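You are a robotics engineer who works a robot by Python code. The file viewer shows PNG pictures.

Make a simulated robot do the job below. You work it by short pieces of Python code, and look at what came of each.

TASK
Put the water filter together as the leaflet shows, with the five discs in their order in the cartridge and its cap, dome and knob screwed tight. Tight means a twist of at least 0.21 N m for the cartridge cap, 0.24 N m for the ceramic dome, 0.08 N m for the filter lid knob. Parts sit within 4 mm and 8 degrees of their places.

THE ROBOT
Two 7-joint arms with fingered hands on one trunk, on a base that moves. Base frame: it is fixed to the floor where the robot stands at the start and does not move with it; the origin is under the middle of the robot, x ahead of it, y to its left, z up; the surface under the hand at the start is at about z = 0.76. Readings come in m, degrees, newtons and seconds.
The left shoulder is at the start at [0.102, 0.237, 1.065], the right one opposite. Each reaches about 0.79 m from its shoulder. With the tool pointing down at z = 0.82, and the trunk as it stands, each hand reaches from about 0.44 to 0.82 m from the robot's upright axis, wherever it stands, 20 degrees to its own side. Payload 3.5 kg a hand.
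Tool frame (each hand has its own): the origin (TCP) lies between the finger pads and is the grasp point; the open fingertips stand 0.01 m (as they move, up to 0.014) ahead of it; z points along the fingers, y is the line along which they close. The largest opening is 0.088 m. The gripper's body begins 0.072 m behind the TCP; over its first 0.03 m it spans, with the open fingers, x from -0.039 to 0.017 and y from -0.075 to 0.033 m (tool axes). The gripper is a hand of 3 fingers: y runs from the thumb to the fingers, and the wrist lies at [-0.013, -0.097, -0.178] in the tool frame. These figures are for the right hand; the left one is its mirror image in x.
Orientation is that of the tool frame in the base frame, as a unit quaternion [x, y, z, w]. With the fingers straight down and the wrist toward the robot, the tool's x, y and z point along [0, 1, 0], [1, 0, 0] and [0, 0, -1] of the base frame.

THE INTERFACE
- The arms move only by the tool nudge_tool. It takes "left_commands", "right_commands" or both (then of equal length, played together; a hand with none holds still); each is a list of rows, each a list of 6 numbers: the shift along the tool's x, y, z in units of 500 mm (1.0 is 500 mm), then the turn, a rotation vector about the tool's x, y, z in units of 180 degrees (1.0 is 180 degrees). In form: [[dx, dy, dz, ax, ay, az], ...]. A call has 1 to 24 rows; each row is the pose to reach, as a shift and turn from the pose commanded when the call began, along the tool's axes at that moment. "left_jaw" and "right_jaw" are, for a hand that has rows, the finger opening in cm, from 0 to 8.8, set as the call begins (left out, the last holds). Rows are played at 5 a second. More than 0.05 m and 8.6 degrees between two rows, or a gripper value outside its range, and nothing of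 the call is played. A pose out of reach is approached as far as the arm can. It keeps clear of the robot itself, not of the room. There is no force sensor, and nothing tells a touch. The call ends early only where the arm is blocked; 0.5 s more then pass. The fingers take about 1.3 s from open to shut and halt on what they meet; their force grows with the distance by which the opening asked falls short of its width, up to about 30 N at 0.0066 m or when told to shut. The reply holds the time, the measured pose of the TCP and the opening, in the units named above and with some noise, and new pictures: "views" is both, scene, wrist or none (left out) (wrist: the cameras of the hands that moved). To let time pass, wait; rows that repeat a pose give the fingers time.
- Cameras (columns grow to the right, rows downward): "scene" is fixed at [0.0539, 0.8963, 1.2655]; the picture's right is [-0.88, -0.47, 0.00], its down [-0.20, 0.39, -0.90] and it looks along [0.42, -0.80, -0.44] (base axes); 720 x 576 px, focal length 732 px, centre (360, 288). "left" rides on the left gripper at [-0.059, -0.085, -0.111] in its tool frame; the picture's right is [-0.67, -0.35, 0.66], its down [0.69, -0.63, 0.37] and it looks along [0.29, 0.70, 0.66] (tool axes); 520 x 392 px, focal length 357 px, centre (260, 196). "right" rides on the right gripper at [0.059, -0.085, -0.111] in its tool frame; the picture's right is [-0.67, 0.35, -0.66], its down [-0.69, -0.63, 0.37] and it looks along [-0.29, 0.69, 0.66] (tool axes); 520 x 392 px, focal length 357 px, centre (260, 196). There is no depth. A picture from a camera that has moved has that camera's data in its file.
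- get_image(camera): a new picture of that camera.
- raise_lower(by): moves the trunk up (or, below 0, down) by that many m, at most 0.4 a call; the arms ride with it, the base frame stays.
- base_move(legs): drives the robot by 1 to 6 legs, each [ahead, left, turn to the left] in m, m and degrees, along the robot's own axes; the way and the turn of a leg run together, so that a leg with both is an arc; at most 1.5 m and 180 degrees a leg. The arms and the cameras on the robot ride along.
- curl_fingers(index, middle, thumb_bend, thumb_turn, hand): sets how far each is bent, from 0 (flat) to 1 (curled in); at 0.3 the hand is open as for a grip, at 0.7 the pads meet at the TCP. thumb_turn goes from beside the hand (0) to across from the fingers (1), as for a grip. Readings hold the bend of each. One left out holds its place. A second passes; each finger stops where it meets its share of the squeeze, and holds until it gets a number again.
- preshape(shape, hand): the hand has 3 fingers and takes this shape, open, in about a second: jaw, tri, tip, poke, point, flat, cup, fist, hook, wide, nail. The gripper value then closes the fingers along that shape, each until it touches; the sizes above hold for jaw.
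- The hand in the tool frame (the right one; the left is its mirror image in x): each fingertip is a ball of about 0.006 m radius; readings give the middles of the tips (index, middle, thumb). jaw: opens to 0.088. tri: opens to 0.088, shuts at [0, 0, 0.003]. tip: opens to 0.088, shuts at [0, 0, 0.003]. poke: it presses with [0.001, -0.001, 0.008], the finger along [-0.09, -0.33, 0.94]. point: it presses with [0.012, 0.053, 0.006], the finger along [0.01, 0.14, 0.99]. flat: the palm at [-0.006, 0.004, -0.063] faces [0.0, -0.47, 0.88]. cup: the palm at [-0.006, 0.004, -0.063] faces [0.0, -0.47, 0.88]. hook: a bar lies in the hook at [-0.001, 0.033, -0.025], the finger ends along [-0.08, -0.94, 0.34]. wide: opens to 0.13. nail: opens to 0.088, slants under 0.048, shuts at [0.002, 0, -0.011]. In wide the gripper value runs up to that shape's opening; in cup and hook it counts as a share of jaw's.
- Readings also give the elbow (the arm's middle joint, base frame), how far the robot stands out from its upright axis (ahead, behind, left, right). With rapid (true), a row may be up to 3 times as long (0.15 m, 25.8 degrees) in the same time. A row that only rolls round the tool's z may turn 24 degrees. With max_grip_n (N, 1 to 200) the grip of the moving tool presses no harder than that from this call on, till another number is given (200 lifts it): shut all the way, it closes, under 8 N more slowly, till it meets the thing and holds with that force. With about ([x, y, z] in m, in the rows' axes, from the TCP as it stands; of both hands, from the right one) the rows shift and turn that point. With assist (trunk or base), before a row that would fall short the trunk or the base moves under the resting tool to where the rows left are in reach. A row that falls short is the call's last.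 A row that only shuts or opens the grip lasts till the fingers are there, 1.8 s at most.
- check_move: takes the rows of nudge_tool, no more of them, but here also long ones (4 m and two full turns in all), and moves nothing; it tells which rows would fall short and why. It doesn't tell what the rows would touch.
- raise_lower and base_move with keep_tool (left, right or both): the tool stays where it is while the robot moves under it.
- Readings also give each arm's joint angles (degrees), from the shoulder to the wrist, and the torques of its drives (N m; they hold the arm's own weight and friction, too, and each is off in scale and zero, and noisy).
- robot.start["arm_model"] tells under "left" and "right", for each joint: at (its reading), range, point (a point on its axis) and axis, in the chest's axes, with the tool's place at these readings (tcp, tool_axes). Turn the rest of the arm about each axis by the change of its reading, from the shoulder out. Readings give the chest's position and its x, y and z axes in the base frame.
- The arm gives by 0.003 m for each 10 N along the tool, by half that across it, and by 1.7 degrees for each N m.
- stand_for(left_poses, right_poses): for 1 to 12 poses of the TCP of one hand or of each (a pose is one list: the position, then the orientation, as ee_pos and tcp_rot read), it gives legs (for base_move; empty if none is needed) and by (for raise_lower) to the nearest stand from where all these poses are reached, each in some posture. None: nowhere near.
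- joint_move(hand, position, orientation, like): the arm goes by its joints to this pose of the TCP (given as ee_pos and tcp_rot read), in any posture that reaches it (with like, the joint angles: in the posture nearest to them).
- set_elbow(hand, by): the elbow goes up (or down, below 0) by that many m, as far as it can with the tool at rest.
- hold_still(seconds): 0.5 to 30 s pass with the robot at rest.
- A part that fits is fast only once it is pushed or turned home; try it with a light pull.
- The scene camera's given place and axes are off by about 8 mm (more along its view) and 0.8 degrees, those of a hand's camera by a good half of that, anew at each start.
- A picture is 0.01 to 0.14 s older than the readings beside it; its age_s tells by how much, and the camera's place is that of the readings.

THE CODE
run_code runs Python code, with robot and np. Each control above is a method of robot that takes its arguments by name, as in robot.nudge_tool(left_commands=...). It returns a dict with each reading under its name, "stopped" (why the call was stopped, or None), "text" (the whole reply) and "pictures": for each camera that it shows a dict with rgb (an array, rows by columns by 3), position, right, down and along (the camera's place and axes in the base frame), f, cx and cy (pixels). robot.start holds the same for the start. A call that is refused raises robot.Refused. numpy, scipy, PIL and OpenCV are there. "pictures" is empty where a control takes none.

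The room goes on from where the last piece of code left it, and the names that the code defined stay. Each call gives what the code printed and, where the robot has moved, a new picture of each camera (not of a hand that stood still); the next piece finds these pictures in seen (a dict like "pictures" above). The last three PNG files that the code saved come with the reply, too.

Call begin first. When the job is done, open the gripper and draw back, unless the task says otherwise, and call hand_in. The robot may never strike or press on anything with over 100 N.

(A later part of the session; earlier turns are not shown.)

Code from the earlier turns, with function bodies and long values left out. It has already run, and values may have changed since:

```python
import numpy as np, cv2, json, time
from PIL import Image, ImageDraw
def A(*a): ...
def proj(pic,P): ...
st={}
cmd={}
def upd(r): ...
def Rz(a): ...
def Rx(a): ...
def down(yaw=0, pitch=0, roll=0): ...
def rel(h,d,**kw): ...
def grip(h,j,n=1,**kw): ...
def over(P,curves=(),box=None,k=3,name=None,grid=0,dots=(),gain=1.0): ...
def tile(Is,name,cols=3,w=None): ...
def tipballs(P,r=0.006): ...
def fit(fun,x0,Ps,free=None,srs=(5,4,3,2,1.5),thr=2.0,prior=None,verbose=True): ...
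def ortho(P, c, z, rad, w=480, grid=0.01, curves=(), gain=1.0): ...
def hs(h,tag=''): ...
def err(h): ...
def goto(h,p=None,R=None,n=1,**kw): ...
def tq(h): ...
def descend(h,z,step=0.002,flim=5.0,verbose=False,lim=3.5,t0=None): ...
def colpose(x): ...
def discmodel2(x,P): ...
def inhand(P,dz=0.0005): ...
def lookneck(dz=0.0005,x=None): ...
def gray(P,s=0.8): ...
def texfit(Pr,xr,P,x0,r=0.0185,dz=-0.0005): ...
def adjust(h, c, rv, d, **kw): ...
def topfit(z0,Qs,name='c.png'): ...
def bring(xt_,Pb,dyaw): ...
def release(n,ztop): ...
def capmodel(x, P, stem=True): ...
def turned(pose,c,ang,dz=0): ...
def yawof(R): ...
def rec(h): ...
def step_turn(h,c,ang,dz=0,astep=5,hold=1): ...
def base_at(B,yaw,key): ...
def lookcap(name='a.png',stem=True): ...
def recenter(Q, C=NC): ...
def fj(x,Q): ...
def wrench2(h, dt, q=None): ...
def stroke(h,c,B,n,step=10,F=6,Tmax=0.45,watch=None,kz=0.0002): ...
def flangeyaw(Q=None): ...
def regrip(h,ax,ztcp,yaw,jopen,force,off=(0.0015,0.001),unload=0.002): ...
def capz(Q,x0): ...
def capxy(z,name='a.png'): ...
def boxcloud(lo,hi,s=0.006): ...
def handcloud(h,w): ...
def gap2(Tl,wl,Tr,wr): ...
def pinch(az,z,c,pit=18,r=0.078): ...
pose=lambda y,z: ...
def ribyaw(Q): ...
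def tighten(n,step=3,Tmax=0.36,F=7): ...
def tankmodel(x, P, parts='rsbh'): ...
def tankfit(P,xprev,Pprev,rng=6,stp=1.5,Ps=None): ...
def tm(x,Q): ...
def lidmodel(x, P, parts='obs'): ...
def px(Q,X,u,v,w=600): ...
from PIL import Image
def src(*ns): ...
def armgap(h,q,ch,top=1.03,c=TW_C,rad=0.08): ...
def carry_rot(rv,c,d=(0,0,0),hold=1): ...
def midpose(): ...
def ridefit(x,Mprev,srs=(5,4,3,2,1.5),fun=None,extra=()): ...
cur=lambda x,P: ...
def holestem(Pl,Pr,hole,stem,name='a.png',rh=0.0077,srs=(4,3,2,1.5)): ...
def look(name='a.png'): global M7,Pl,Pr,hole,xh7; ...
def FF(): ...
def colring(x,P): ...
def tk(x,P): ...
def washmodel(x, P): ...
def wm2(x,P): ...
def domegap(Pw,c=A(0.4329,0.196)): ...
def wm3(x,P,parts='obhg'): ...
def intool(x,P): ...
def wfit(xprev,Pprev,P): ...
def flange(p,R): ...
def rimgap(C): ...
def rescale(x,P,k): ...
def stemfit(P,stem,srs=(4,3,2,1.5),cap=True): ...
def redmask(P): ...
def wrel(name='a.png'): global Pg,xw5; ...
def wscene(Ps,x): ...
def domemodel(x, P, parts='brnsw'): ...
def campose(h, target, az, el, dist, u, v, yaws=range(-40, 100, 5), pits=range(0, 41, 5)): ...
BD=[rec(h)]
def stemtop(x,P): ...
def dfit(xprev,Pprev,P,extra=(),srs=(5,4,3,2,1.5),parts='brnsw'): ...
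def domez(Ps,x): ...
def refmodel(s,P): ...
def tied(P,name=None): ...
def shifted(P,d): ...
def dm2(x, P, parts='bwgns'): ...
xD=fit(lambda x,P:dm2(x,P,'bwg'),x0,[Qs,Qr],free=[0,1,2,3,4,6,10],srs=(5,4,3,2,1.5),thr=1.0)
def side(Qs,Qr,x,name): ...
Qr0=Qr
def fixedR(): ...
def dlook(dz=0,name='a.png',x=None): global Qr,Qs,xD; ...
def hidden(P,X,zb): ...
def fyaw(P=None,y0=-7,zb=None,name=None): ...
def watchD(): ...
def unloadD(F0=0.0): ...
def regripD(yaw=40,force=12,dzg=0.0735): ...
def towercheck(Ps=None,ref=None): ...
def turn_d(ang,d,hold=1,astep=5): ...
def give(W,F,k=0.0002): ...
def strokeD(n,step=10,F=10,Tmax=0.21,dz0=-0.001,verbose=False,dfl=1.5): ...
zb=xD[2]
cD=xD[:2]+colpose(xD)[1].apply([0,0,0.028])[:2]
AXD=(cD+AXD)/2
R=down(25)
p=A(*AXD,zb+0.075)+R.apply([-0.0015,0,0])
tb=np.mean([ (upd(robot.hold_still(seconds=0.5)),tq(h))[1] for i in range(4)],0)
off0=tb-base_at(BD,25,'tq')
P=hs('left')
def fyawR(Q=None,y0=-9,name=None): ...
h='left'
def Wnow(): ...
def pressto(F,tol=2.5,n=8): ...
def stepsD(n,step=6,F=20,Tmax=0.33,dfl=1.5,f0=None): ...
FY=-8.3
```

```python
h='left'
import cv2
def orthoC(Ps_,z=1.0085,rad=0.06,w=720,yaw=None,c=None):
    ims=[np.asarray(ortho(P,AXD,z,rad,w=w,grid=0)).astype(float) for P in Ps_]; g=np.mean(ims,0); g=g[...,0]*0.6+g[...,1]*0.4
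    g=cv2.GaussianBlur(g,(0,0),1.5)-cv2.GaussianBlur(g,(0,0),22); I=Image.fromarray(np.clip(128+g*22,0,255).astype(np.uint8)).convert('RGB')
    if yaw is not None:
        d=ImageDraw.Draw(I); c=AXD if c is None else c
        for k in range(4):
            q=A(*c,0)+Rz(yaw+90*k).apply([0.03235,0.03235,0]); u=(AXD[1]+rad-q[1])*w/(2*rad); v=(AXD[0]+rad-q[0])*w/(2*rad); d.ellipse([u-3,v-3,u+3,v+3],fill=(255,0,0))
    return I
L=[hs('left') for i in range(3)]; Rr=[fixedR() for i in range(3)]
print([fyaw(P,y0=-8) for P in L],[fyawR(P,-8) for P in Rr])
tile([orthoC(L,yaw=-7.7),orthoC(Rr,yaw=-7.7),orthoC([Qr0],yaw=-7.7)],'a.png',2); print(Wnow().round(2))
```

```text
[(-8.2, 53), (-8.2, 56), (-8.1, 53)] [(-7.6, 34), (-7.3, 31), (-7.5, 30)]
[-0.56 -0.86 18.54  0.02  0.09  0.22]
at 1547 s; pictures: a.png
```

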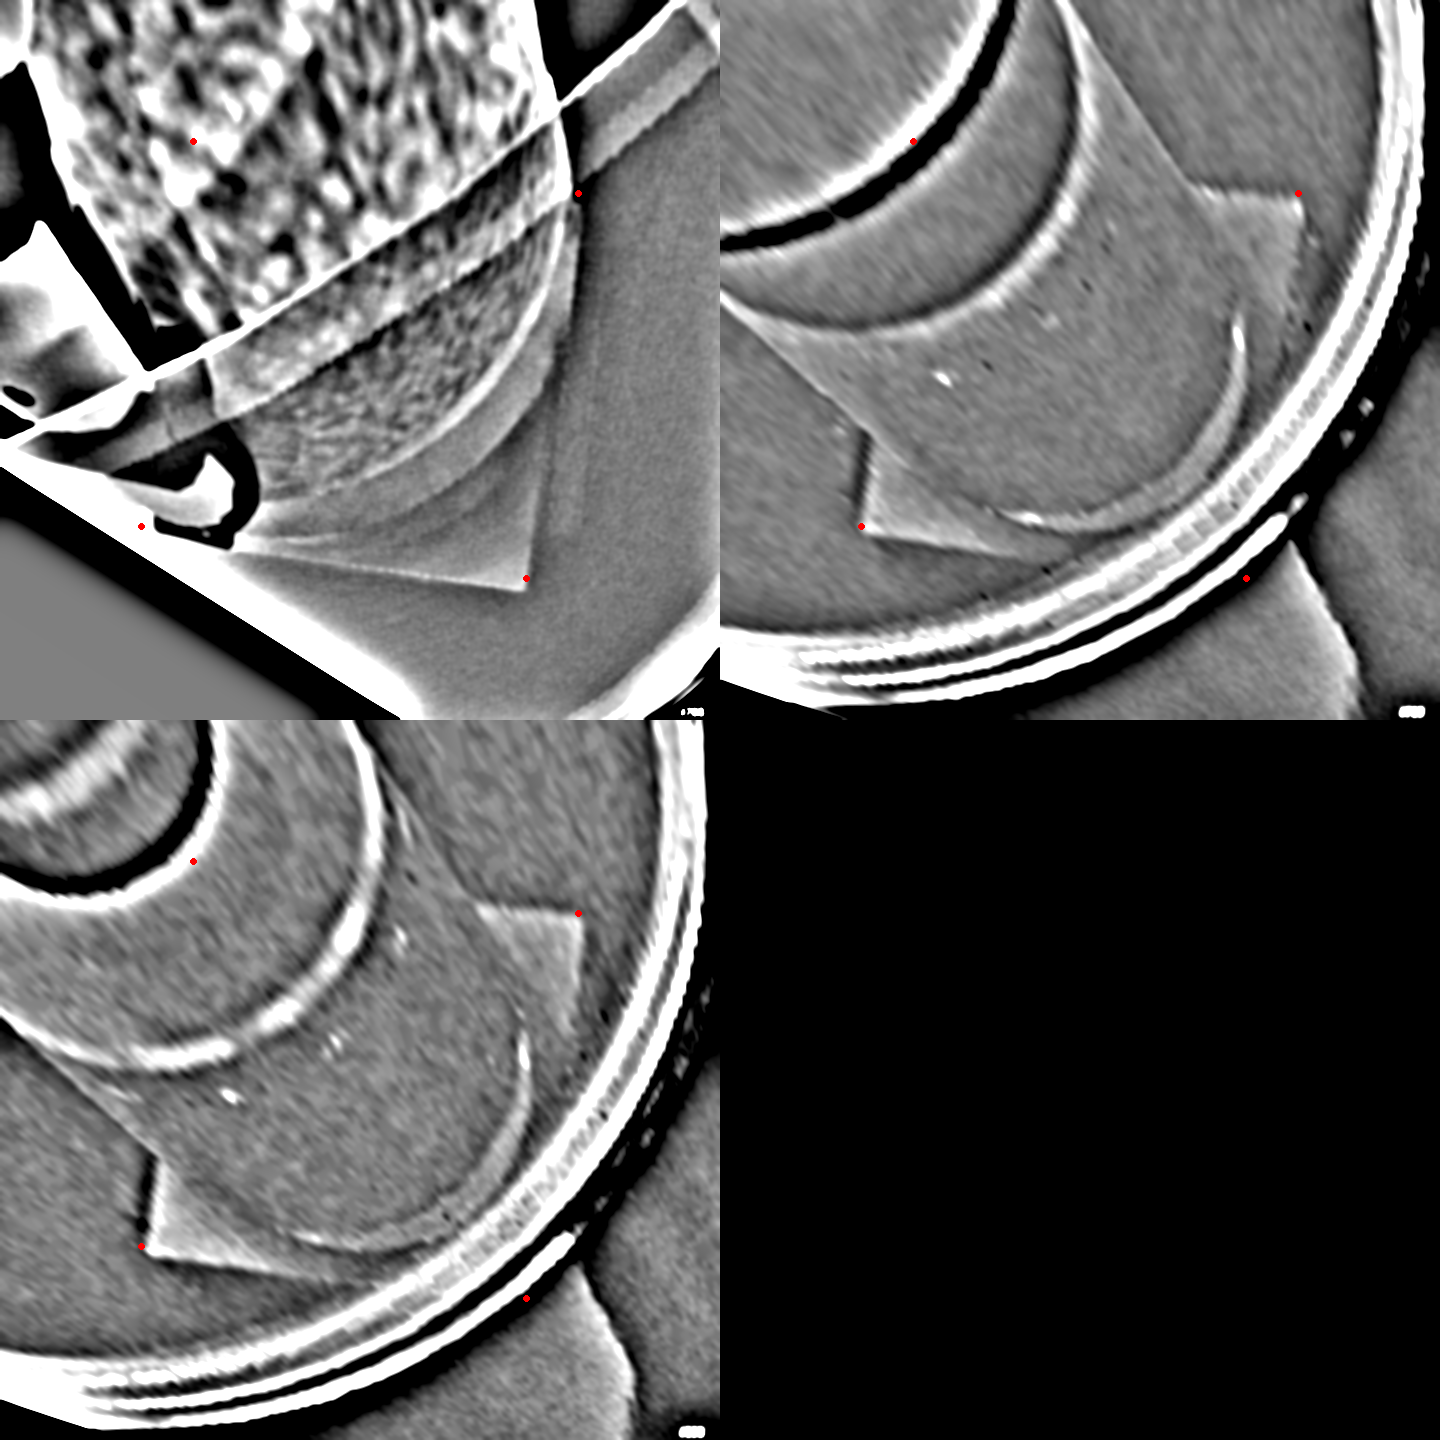

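```python
h='left'; AX0=AXD.copy()
def enh(Ps_):
    ims=[np.asarray(ortho(P,AX0,1.0085,0.06,w=720,grid=0)).astype(np.float32) for P in Ps_]; g=np.mean(ims,0); g=g[...,0]*0.6+g[...,1]*0.4
    return np.clip(cv2.GaussianBlur(g,(0,0),2)-cv2.GaussianBlur(g,(0,0),22),-3,3).astype(np.float32)
G0=enh(Rr); CN=[(581,200),(143,530)]; FL0=-7.9
def flR(n=2,G=None):
    G=enh([fixedR() for i in range(n)]) if G is None else G; D=[];sc=[]
    for (u,v),(a0,a1,b0,b1) in zip(CN,((-55,18,-25,45),(-22,55,-45,25))):
        T=G0[v+b0:v+b1,u+a0:u+a1]; m=62; S=G[v+b0-m:v+b1+m,u+a0-m:u+a1+m]
        r=cv2.matchTemplate(S,T,cv2.TM_CCOEFF_NORMED); _,s,_,loc=cv2.minMaxLoc(r); D.append(A(loc)-m); sc.append(s)
    v0=A(CN[0])-A(CN[1]); v1=v0+D[0]-D[1]; ang=-np.degrees(np.arctan2(v0[0]*v1[1]-v0[1]*v1[0],v0@v1))
    flR.sh=(D[0]+D[1])/12; return round(FL0+ang,1),round(min(sc),2)
print(flR(G=enh([Qr0])),flR())
def stepsD(n,step=6,F=20,Tmax=0.33,dfl=1.5,f0=None):
    out=[]; d=np.zeros(3); f0=flR()[0] if f0 is None else f0
    for i in range(n):
        r=turn_d(-step,d); r_=rec(h); dt=r_['tq']-base_at(BD,r_['yaw'],'tq')-off0; W=wrench2(h,dt); r_['W']=W; fr,s=flR(); r_['fr']=fr; out.append(r_)
        print('%6.1f'%r_['yaw'],'z %.4f'%r_['z'],'F',W[:3].round(1),'M',W[3:5].round(2),'Tz %.2f'%W[5],'dt7 %.2f'%dt[6],'a',r_['a'].round(1),'w',r_['w'],'flR',fr,s,flR.sh.round(1),'flL',fyaw(y0=fr)[0])
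        d=give(W,F); stepsD.stop=r['stopped'] or abs(W[5])>Tmax or np.hypot(W[0],W[1])>8 or abs(fr-f0)>dfl
        if stepsD.stop: print('STOP'); break
    return out
pressto(28)
o=stepsD(10,step=5,F=28,Tmax=0.45); dlook(0,'a.png')
```

```text
(np.float64(-7.2), 0.91) (np.float64(-7.9), 0.96)
pressed [-3.41 -0.43 28.36  0.07  0.1   0.17] e [-0.3 -0.   8.9] a [-0.11 -0.56 -0.03] [[-0.005, 0.0399, 0.0033], [0.0099, 0.0418, 0.0032], [-0.002, -0.0416, 0.0034]]
 -10.0 z 1.0681 F [-3.4  1.1 28.8] M [0.05 0.19] Tz 0.32 dt7 -0.39 a [-0.3 -0.5  0.8] w 0.069 flR -8.1 0.93 [1. 0.] flL -8.2
 -15.0 z 1.0683 F [-3.3  0.9 25.3] M [0.07 0.08] Tz 0.41 dt7 -0.44 a [-0.2 -0.7  0.9] w 0.069 flR -7.9 0.92 [ 0.4 -0.1] flL -8.2
 -20.0 z 1.0681 F [-1.   2.  25.6] M [0.1  0.14] Tz 0.36 dt7 -0.38 a [-0.4 -0.6  1.2] w 0.069 flR -8.0 0.93 [0.7 0. ] flL -8.2
 -25.0 z 1.0669 F [-3.7  2.1 29. ] M [0.13 0.08] Tz 0.39 dt7 -0.42 a [-0.1 -0.6  0.9] w 0.0687 flR -11.1 0.91 [1.2 1.5] flL -10.5
STOP
dome-stem [ -2.7  -1.9 -12.2] tilt [-1.8  1.1] med 0.24 n 154 Rshift [-0.3  0.5] tcp-bottom 0.0276
at 1550 s; pictures: scene, left, a.png
```

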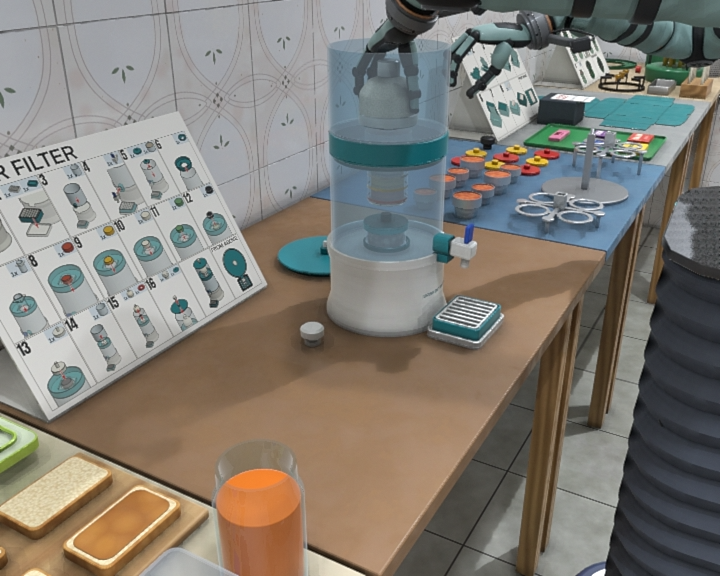

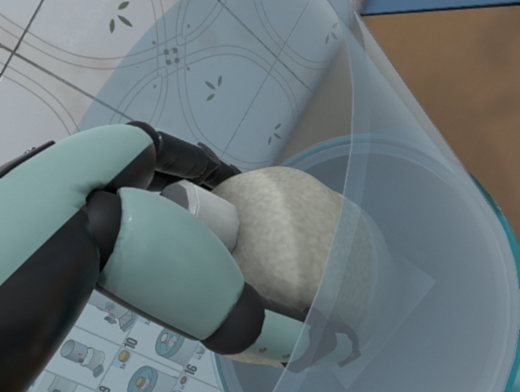

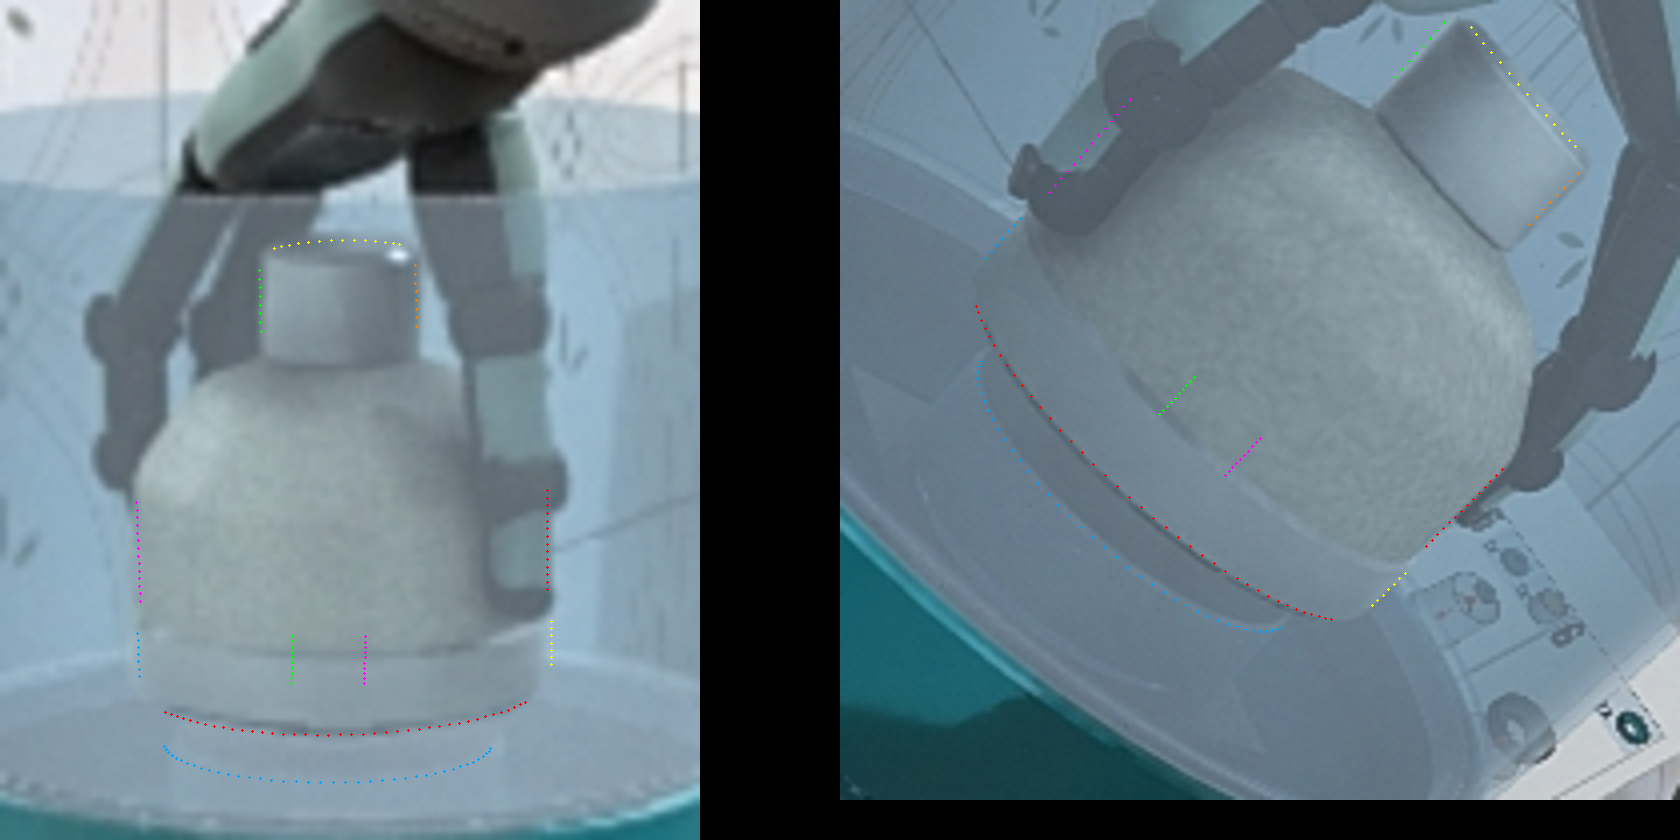

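```python
h='left'
turn_d(1.5,(0,0,0)); pressto(0.5,tol=1.5,n=14)
print(flR(),flR.sh); dlook(0,None); towercheck()
for i in range(3):
    W=Wnow(); d=give(W,0.5); d[:2]=A(0.0003,0.0008)
    turn_d(3.5,d); W=Wnow(); print('%6.1f'%yawof(cmd[h][1]),'F',W[:3].round(1),'Tz %.2f'%W[5],'a',err(h)[1].round(1),'flR',flR(),flR.sh.round(1),'flL',fyaw(y0=flR()[0])[0])
dlook(0,'a.png'); towercheck()
```

```text
pressed [-0.36  0.7   1.31 -0.04 -0.01  0.05] e [-0.3  0.7 -0.8] a [-0.13 -0.63  0.34] [[-0.0037, 0.0411, 0.0038], [0.0102, 0.041, 0.0033], [-0.0064, -0.0406, 0.0036]]
(np.float64(-12.4), 0.88) [-0.5833  2.4167]
dome-stem [ -3.7  -0.3 -12.1] tilt [-1.8  1. ] med 0.20 n 143 Rshift [-1.4 -0.6] tcp-bottom 0.0282
{'stand': [1.25, 0.0], 'tap': [0.0, 0.25], 'collar': [0.5, 0.25], 'collarR': [0.5, 0.5], 'upper': [0.5, -0.25]}
 -20.0 F [-2.1 -0.5  2.1] Tz -0.01 a [-0.1 -0.6 -0.4] flR (np.float64(-11.8), 0.88) [-1.4  1.9] flL -14.4
 -16.5 F [-0.9 -0.5 -1. ] Tz -0.15 a [-0.2 -0.5 -0.3] flR (np.float64(-7.5), 0.92) [-1.4  1.2] flL -6.4
 -13.0 F [-0.6 -0.8  1.5] Tz -0.08 a [-0.3 -0.5 -0.5] flR (np.float64(-5.0), 0.92) [-1.6  1.3] flL -6.1
dome-stem [ -1.5   1.4 -12.1] tilt [-1.3  0.6] med 0.29 n 154 Rshift [-1.9 -1.4] tcp-bottom 0.0289
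{'stand': [1.0, -0.25], 'tap': [0.0, 0.25], 'collar': [0.25, 0.5], 'collarR': [0.5, 0.75], 'upper': [0.0, 0.0]}
at 1555 s; pictures: scene, left, a.png
```

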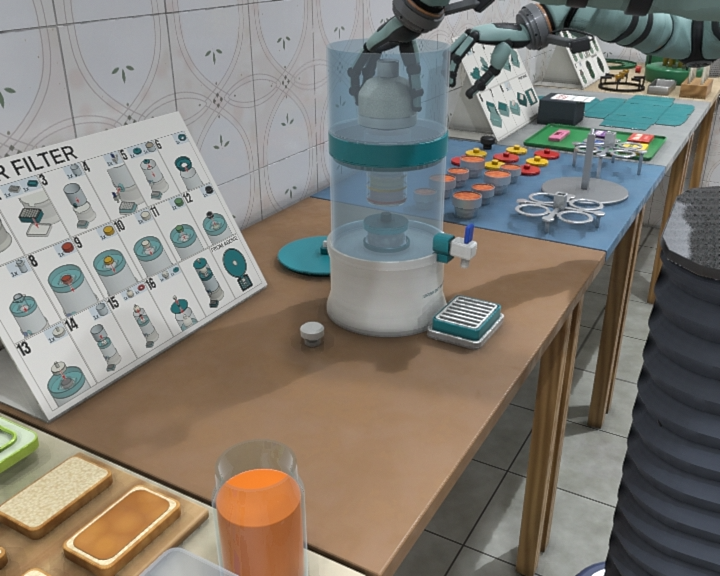

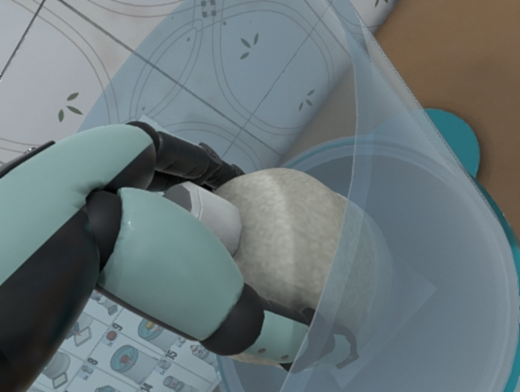

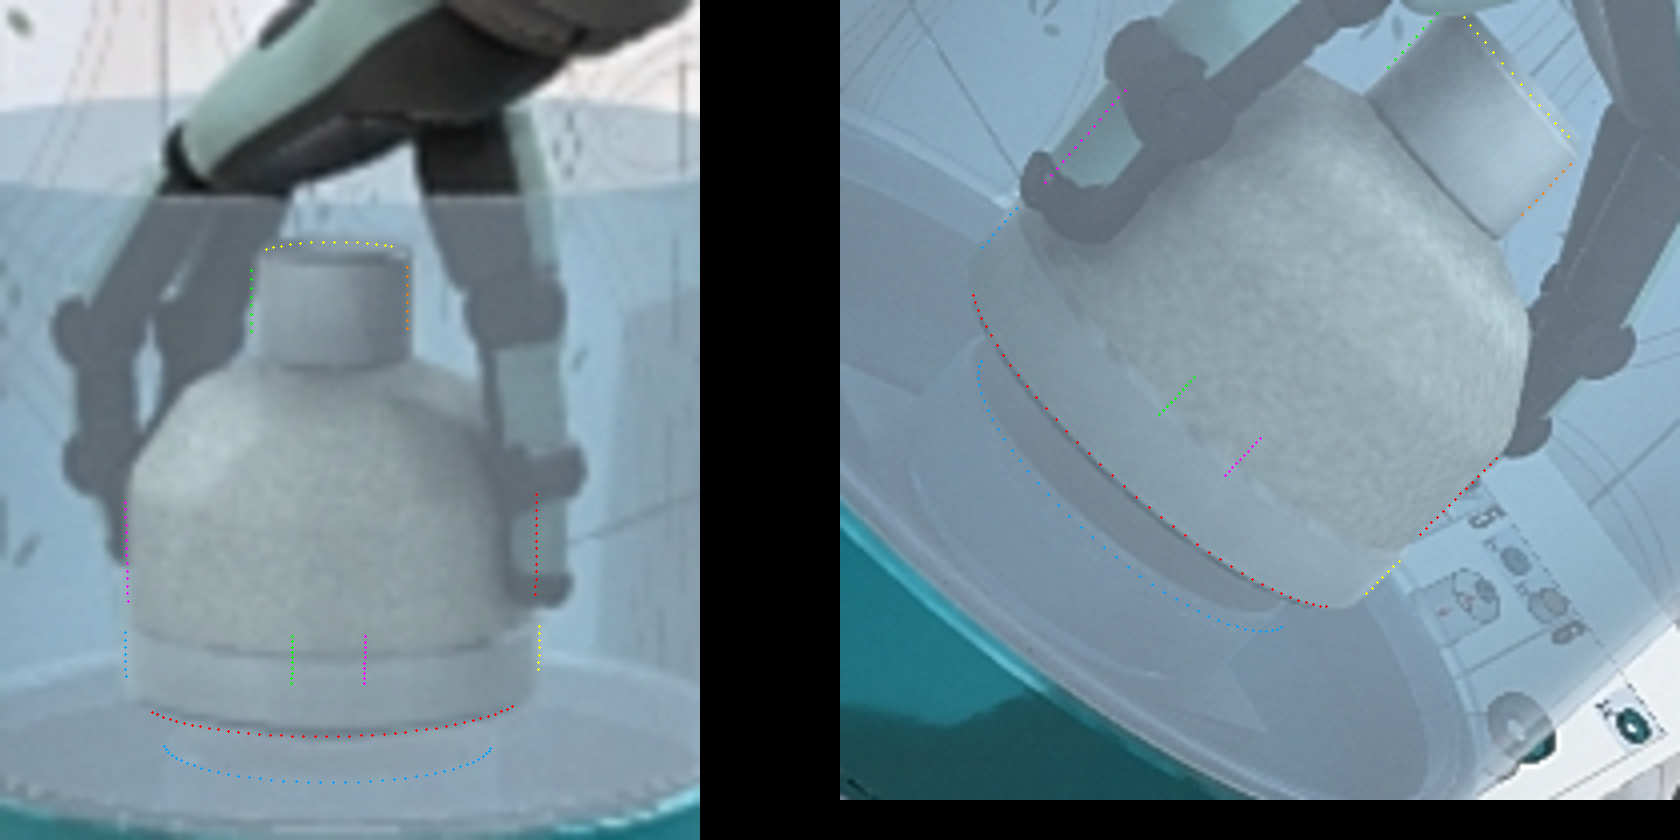

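```python
h='left'
AXD=xD[:2]+colpose(xD)[1].apply([0,0,0.028])[:2]; print(AXD)
for i in range(2):
    W=Wnow(); d=give(W,0.5)
    turn_d(3.7,d); W=Wnow(); print('%6.1f'%yawof(cmd[h][1]),'F',W[:3].round(1),'Tz %.2f'%W[5],'a',err(h)[1].round(1),'flR',flR(),flR.sh.round(1),'flL',fyaw(y0=flR()[0])[0])
turn_d(-1,(0,0,0))
grip(h,8.8,2); dlook(0,None); print(flR(),flR.sh)
AXD=xD[:2]+colpose(xD)[1].apply([0,0,0.028])[:2]+A(0.0004,-0.0003); print(AXD)
rel(h,(0,0,0.028),step=0.01,quiet=True)
R=down(28); p=A(*AXD,xD[2]+0.030)+R.apply([-0.0015,0,0])
goto(h,p+[0,0,0.028],R); goto(h,p,R,step=0.01)
turn_d(-3,(0,0,0))
tb=np.mean([(upd(robot.hold_still(seconds=0.5)),tq(h))[1] for i in range(4)],0); off0=tb-base_at(BD,25,'tq'); print(off0.round(2))
dlook(0,'a.png'); print(flR(),fyaw(y0=flR()[0],name='b.png')); towercheck()
```

```text
[ 0.4836 -0.0027]
  -9.3 F [ 0.6  0.2 -2.4] Tz -0.17 a [-0.3 -0.4 -0.4] flR (np.float64(-0.7), 0.89) [-1.6  1.3] flL 0.2
  -5.6 F [-0.4 -1.3  1.2] Tz -0.07 a [-0.3 -0.6 -0.3] flR (np.float64(2.1), 0.83) [-1.7  1.4] flL 3.2
dome-stem [ -2.2   1.  -12.1] tilt [-1.5  0.8] med 0.25 n 152 Rshift [-1.6 -1.1] tcp-bottom 0.0278
(np.float64(2.0), 0.82) [-1.75    1.4167]
[ 0.4834 -0.0033]
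[ 0.15  0.46 -0.21 -0.73  0.04 -0.01  0.01]
dome-stem [ -2.4   0.9 -12. ] tilt [-1.7  0.7] med 0.24 n 163 Rshift [-1.5 -1.1] tcp-bottom 0.0316
(np.float64(2.1), 0.81) (3.3, 46)
{'stand': [0.0, -0.75], 'tap': [0.0, 0.25], 'collar': [0.5, 0.5], 'collarR': [0.5, 0.75], 'upper': [-1.25, -10.25]}
at 1573 s; pictures: scene, left, a.png, b.png
```

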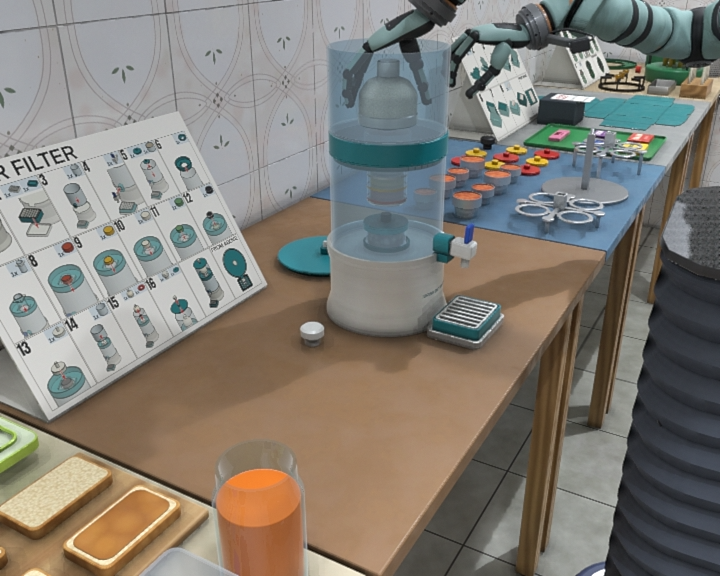

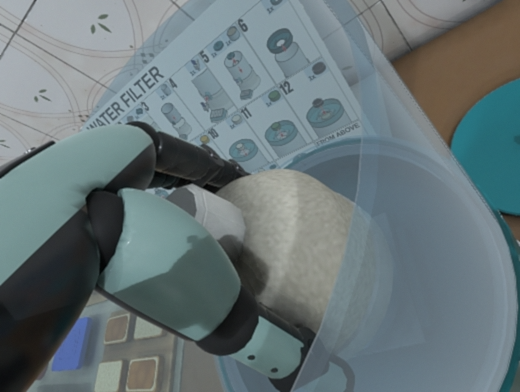

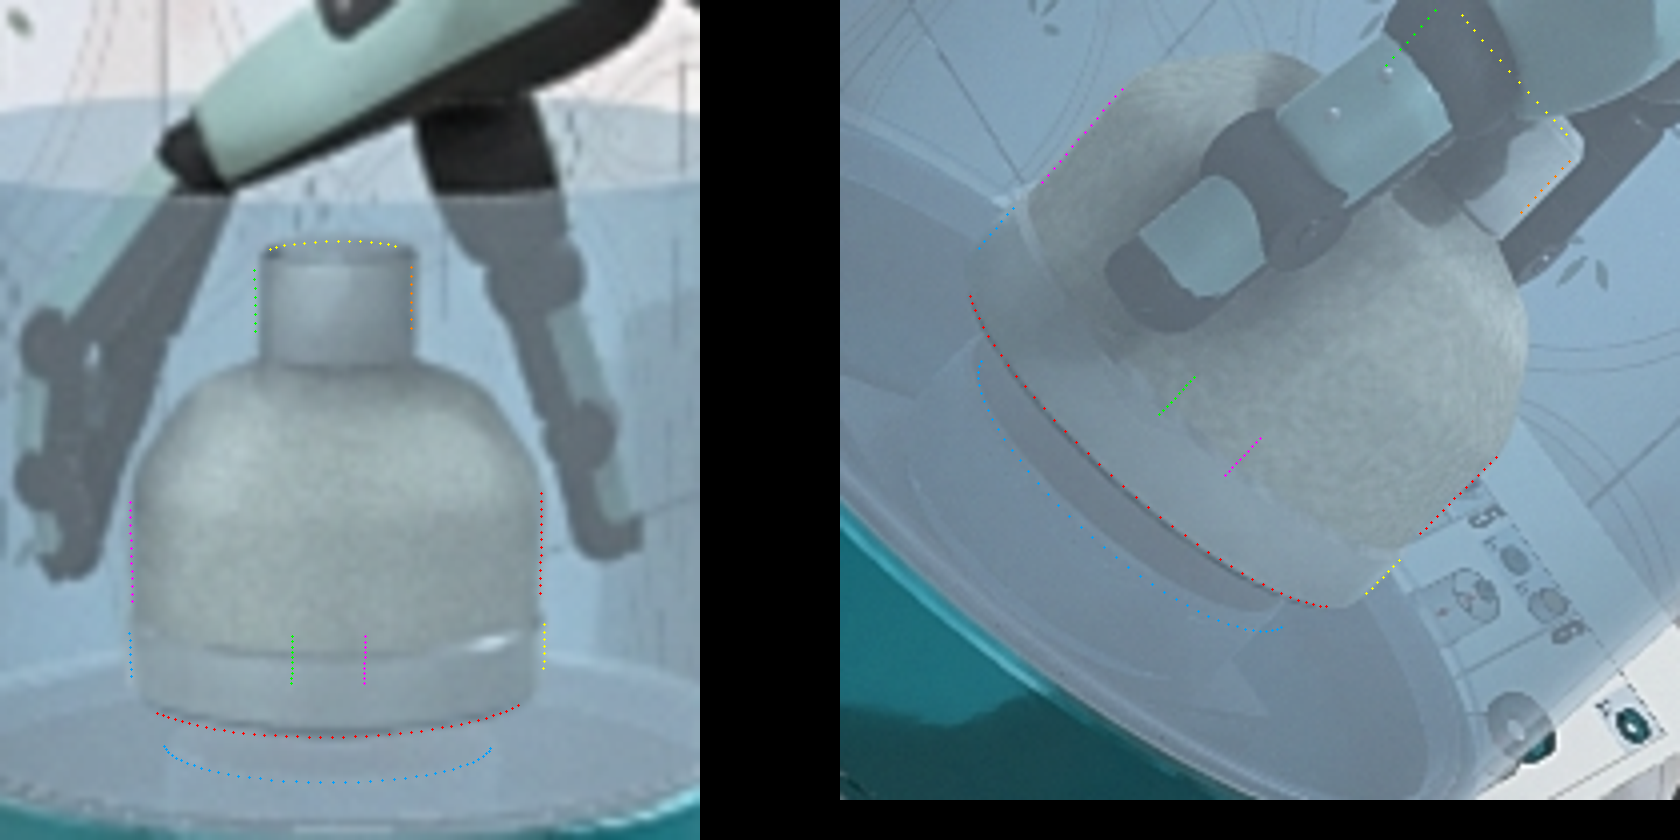

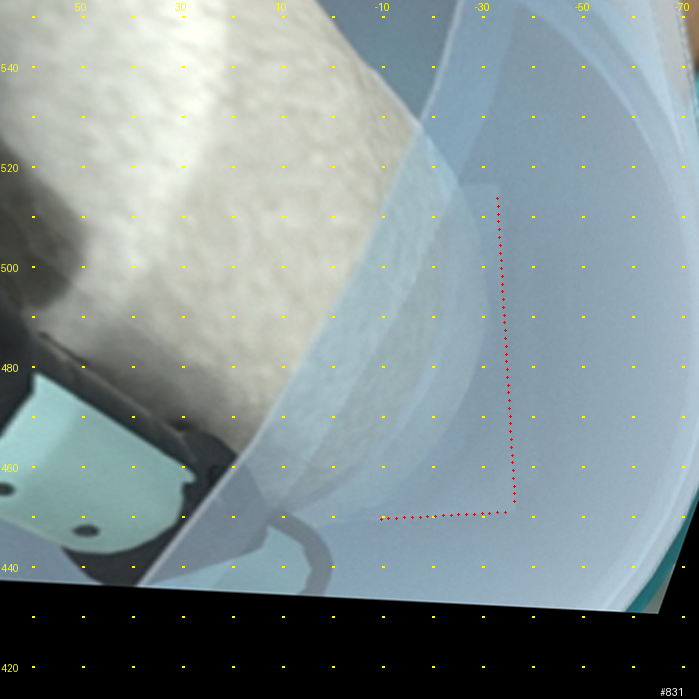

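```python
h='left'
from scipy.ndimage import map_coordinates
def unwrap(Q,a0=215,a1=285):
    az=np.radians(np.arange(a0,a1,0.25)); zs=np.arange(0.017,0.036,0.0004); c,R=colpose(xD)
    Aa,Z=np.meshgrid(az,zs); X=c+R.apply(np.c_[0.0388*np.cos(Aa.ravel()),0.0388*np.sin(Aa.ravel()),Z.ravel()]); q=proj(Q,X)
    g=map_coordinates(Q['rgb'].astype(float).mean(2),[q[:,1],q[:,0]],order=1).reshape(Aa.shape).astype(np.float32)
    return np.clip(g-cv2.GaussianBlur(g,(0,0),(6)),-3,3)
def U2(): return np.mean([unwrap(fixedR()) for i in range(2)],0)
def dturn(U0,U1):
    T=U0[:,100:230]; r=cv2.matchTemplate(U1[:,60:250],T,cv2.TM_CCOEFF_NORMED)[0]; k=r.argmax(); return (k-40)*0.25,round(float(r[k]),2)
def stepsD(n,step=4,F=38,Tmax=0.5,fmin=-3.5):
    out=[]; d=np.zeros(3); U0=U2(); tot=0
    for i in range(n):
        r=turn_d(-step,d); r_=rec(h); dt=r_['tq']-base_at(BD,r_['yaw'],'tq')-off0; W=wrench2(h,dt); r_['W']=W; fr,s=flR(); r_['fr']=fr; out.append(r_)
        U1=U2(); a,sc=dturn(U0,U1); U0=U1; tot+=a; tp=A(st['left_fingertips'])
        print('%6.1f'%r_['yaw'],'z %.4f'%r_['z'],'F',W[:3].round(1),'M',W[3:5].round(2),'Tz %.2f'%W[5],'dt7 %.2f'%dt[6],'az',r_['a'][2].round(2),'dome %.1f'%tot,sc,'fl',fr,flR.sh.round(1),'tipx',(tp[:,0]*1000).round(1))
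        d=give(W,F); stepsD.stop=r['stopped'] or abs(W[5])>Tmax or np.hypot(W[0],W[1])>8 or fr<fmin
        if stepsD.stop: print('STOP'); break
    return out
grip(h,0,1,max_grip_n=30); print(st['left_grip_width'],st['left_fingertips'],Wnow().round(2))
turn_d(-3,(0,0,0)); print(flR(),Wnow().round(2))
pressto(38,n=12); print(flR())
o=stepsD(9); dlook(0,'a.png')
```

```text
0.0694 [[-0.0046, 0.0429, 0.0032], [0.0101, 0.0416, 0.0029], [0.0, -0.0425, 0.0013]] [ 1.45  0.13 -1.46  0.01  0.04 -0.02]
(np.float64(0.0), 0.87) [-0.08  0.18 -1.95 -0.03 -0.01  0.08]
pressed [-2.37 -1.71 36.69 -0.1   0.28  0.06] e [-1.8  0.7 14.5] a [-0.16 -0.44 -0.08] [[-0.0048, 0.0418, 0.0032], [0.0101, 0.0416, 0.0029], [-0.0006, -0.0398, 0.0019]]
(np.float64(-0.1), 0.86)
  18.0 z 1.0673 F [-3.2  0.7 34.8] M [-0.07  0.27] Tz 0.30 dt7 -0.38 az 0.3 dome 0.5 0.82 fl -0.6 [0.3 0.6] tipx [-3.6 11.1 -3. ]
  14.0 z 1.0669 F [-1.7  1.4 35.3] M [-0.11  0.34] Tz 0.38 dt7 -0.47 az 0.63 dome -0.8 0.92 fl -0.5 [0.6 0.6] tipx [-3.6 11.1 -5. ]
  10.0 z 1.0666 F [-2.2  1.4 37.2] M [-0.05  0.31] Tz 0.47 dt7 -0.53 az 0.71 dome -3.0 0.9 fl -0.7 [1.2 0.5] tipx [-3.2 11.1 -5.2]
   6.0 z 1.0678 F [ 0.3  2.2 38. ] M [-0.07  0.31] Tz 0.40 dt7 -0.53 az 0.81 dome -6.2 0.89 fl -0.7 [0.9 0.8] tipx [-3.4 11.1 -6.6]
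   2.0 z 1.0672 F [-2.6  2.8 37.1] M [-0.02  0.25] Tz 0.48 dt7 -0.53 az 1.08 dome -8.0 0.9 fl -0.9 [1.2 1. ] tipx [-1.4 11.5 -9.6]
  -2.0 z 1.0670 F [-1.2  1.6 36.2] M [-0.04  0.3 ] Tz 0.42 dt7 -0.54 az 1.19 dome -11.8 0.76 fl -0.8 [0.7 0.8] tipx [ -1.4  11.9 -10.1]
  -6.0 z 1.0672 F [-1.3  2.2 38.4] M [0.03 0.28] Tz 0.52 dt7 -0.60 az 0.89 dome -13.2 0.51 fl -2.3 [2.8 1.4] tipx [ -1.4  11.9 -11.3]
STOP
dome-stem [ -1.   -2.1 -12.7] tilt [-1.2  0.9] med 0.22 n 157 Rshift [ 1.  -0.2] tcp-bottom 0.0284
at 1585 s; pictures: scene, left, a.png
```

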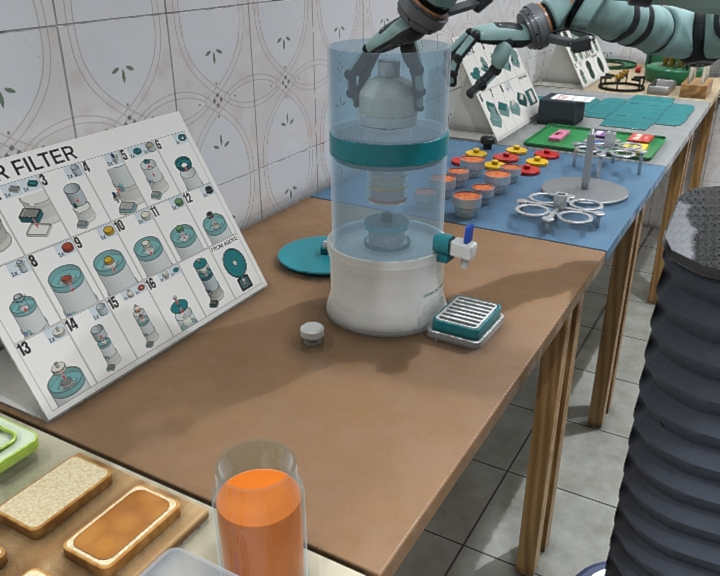

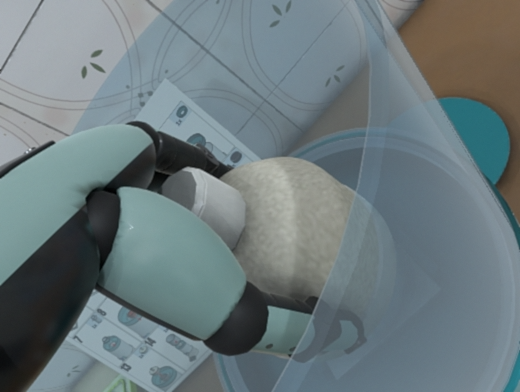

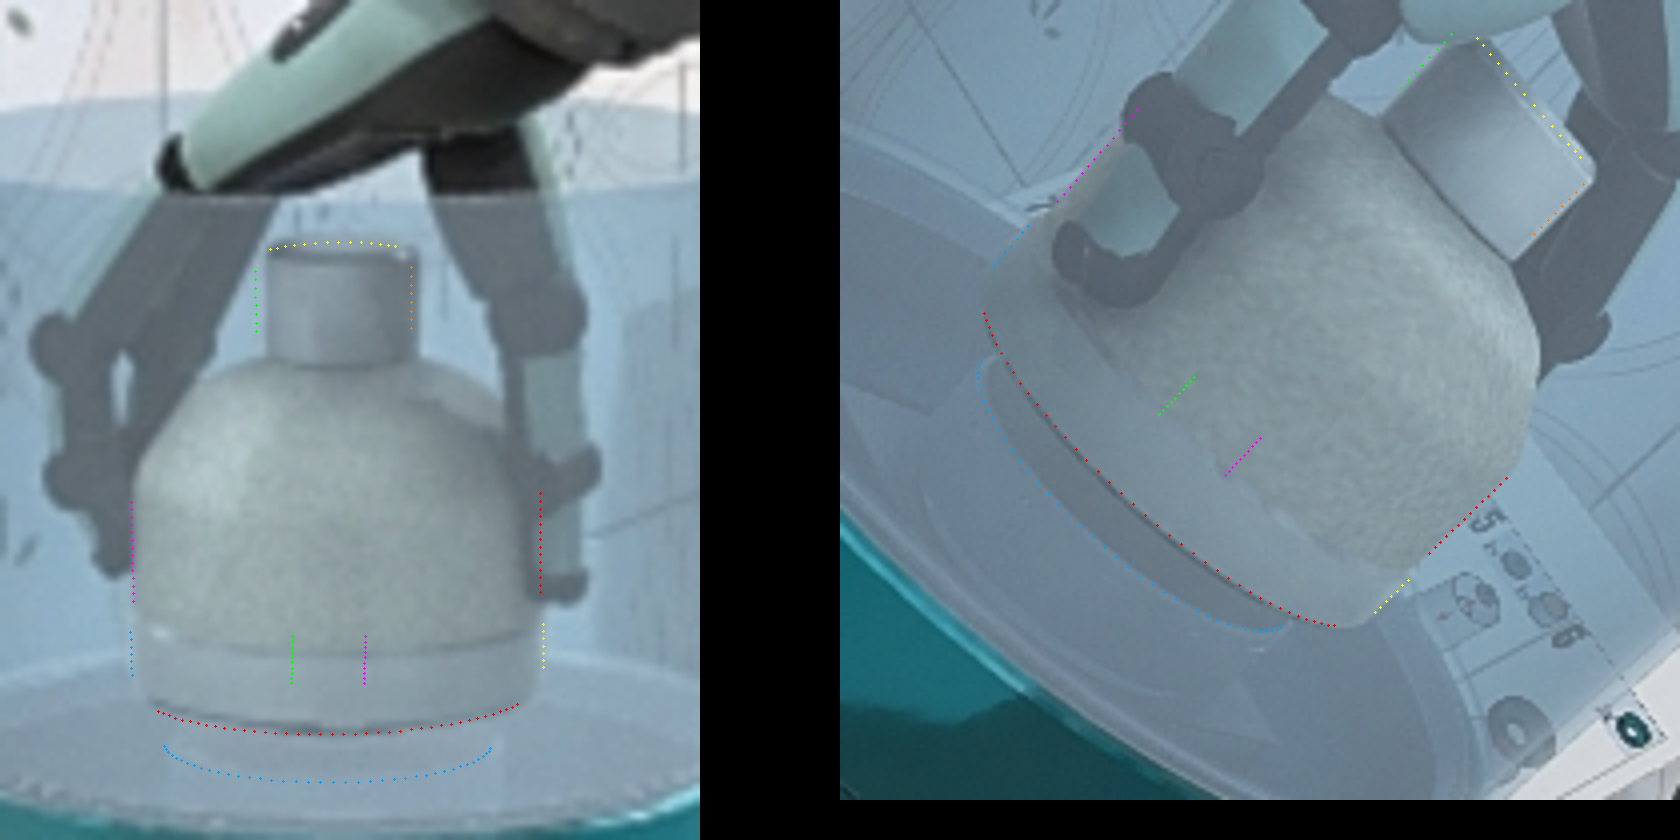

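```python
h='left'
for i in range(6):
    W=Wnow()
    if W[5]<0.12: break
    turn_d(2.5,give(W,30)); print('%.1f'%yawof(cmd[h][1]),Wnow().round(2),flR())
pressto(0.5,tol=1.5,n=16); print(flR(),flR.sh); dlook(0,'a.png'); towercheck()
```

```text
-3.5 [-0.3   0.65 35.81 -0.04  0.24  0.22] (np.float64(-2.2), 0.91)
-1.0 [-1.33  0.71 34.12 -0.02  0.21  0.14] (np.float64(-2.0), 0.91)
1.5 [-1.97 -0.44 34.82 -0.06  0.23 -0.01] (np.float64(-1.9), 0.86)
pressed [ 2.09  0.29  1.44 -0.03  0.06  0.03] e [0.  0.6 2.5] a [-0.24 -0.08 -0.37] [[-0.0032, 0.0425, 0.0029], [0.0106, 0.0419, 0.0031], [-0.0053, -0.0404, 0.0037]]
(np.float64(-2.0), 0.88) [0.8333 1.75  ]
dome-stem [ -2.3  -1.  -12.3] tilt [-1.3  1. ] med 0.23 n 162 Rshift [ 0.7 -0.4] tcp-bottom 0.0295
{'stand': [0.75, -0.75], 'tap': [0.0, 0.5], 'collar': [1.0, 0.25], 'collarR': [0.75, 0.5], 'upper': [0.5, 0.0]}
at 1589 s; pictures: scene, left, a.png
```

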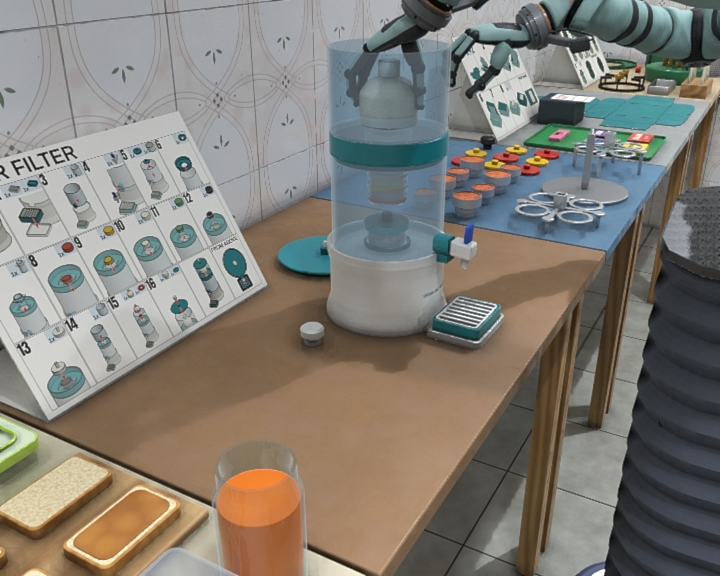

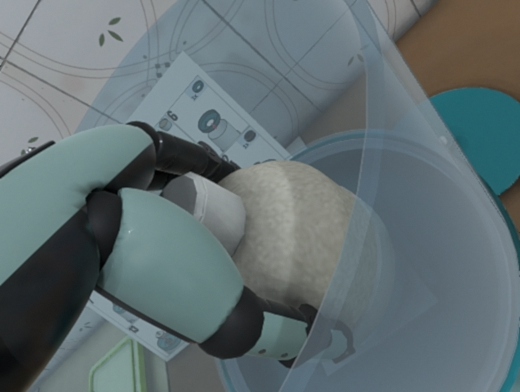

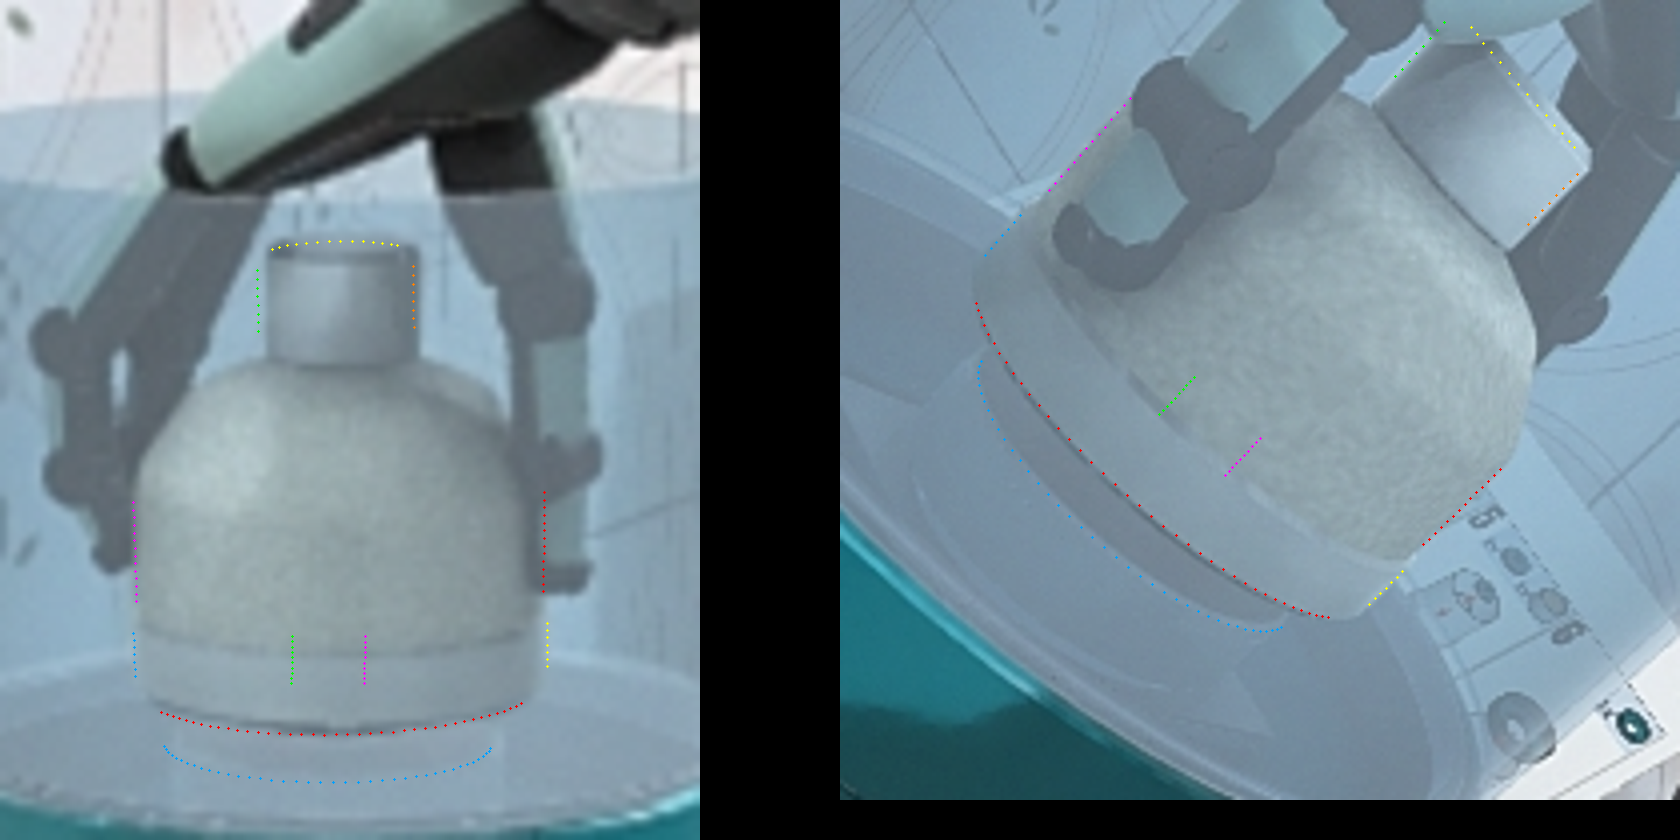

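```python
h='left'
AXD=xD[:2]+colpose(xD)[1].apply([0,0,0.028])[:2]
turn_d(-3.0,(0.0007,0.0013,0),hold=2); print(flR(),flR.sh,Wnow().round(2)); dlook(0,None)
if flR()[0]>-3.3:
    turn_d(-1.8,(0.0002,0.0004,0),hold=2); print(flR(),flR.sh,Wnow().round(2)); dlook(0,None)
turn_d(1.0,(0,0,0)); grip(h,8.8,2); print(flR(),flR.sh); dlook(0,None)
rel(h,(0,0,0.035),step=0.01,quiet=True); grip(h,6.0,1); rel(h,(0,0,0.07),step=0.02,hold=1,quiet=True)
dlook(0,'a.png'); towercheck(); P=hs('left'); print(fyaw(P,y0=-4,name='b.png'))
```

```text
(np.float64(-4.3), 0.93) [-0.1667  2.3333] [-0.15 -0.79  1.34  0.01 -0.02  0.11]
dome-stem [ -2.    0.5 -12.1] tilt [-1.1  0.3] med 0.26 n 158 Rshift [-1.4 -0.1] tcp-bottom 0.0291
(np.float64(-4.1), 0.9) [-0.5833  2.0833]
dome-stem [ -2.5   0.4 -12.1] tilt [-1.3  0.6] med 0.18 n 148 Rshift [-1.2 -0. ] tcp-bottom 0.0282
dome-stem [ -2.6  -0.1 -12. ] tilt [-1.4  0.7] med 0.21 n 162 Rshift [-1.2 -0.1] tcp-bottom 0.1339
{'stand': [0.25, -0.75], 'tap': [0.0, 0.5], 'collar': [0.75, 0.0], 'collarR': [1.0, 0.5], 'upper': [0.75, -0.25]}
(-4.0, 30)
at 1597 s; pictures: scene, left, a.png, b.png
```

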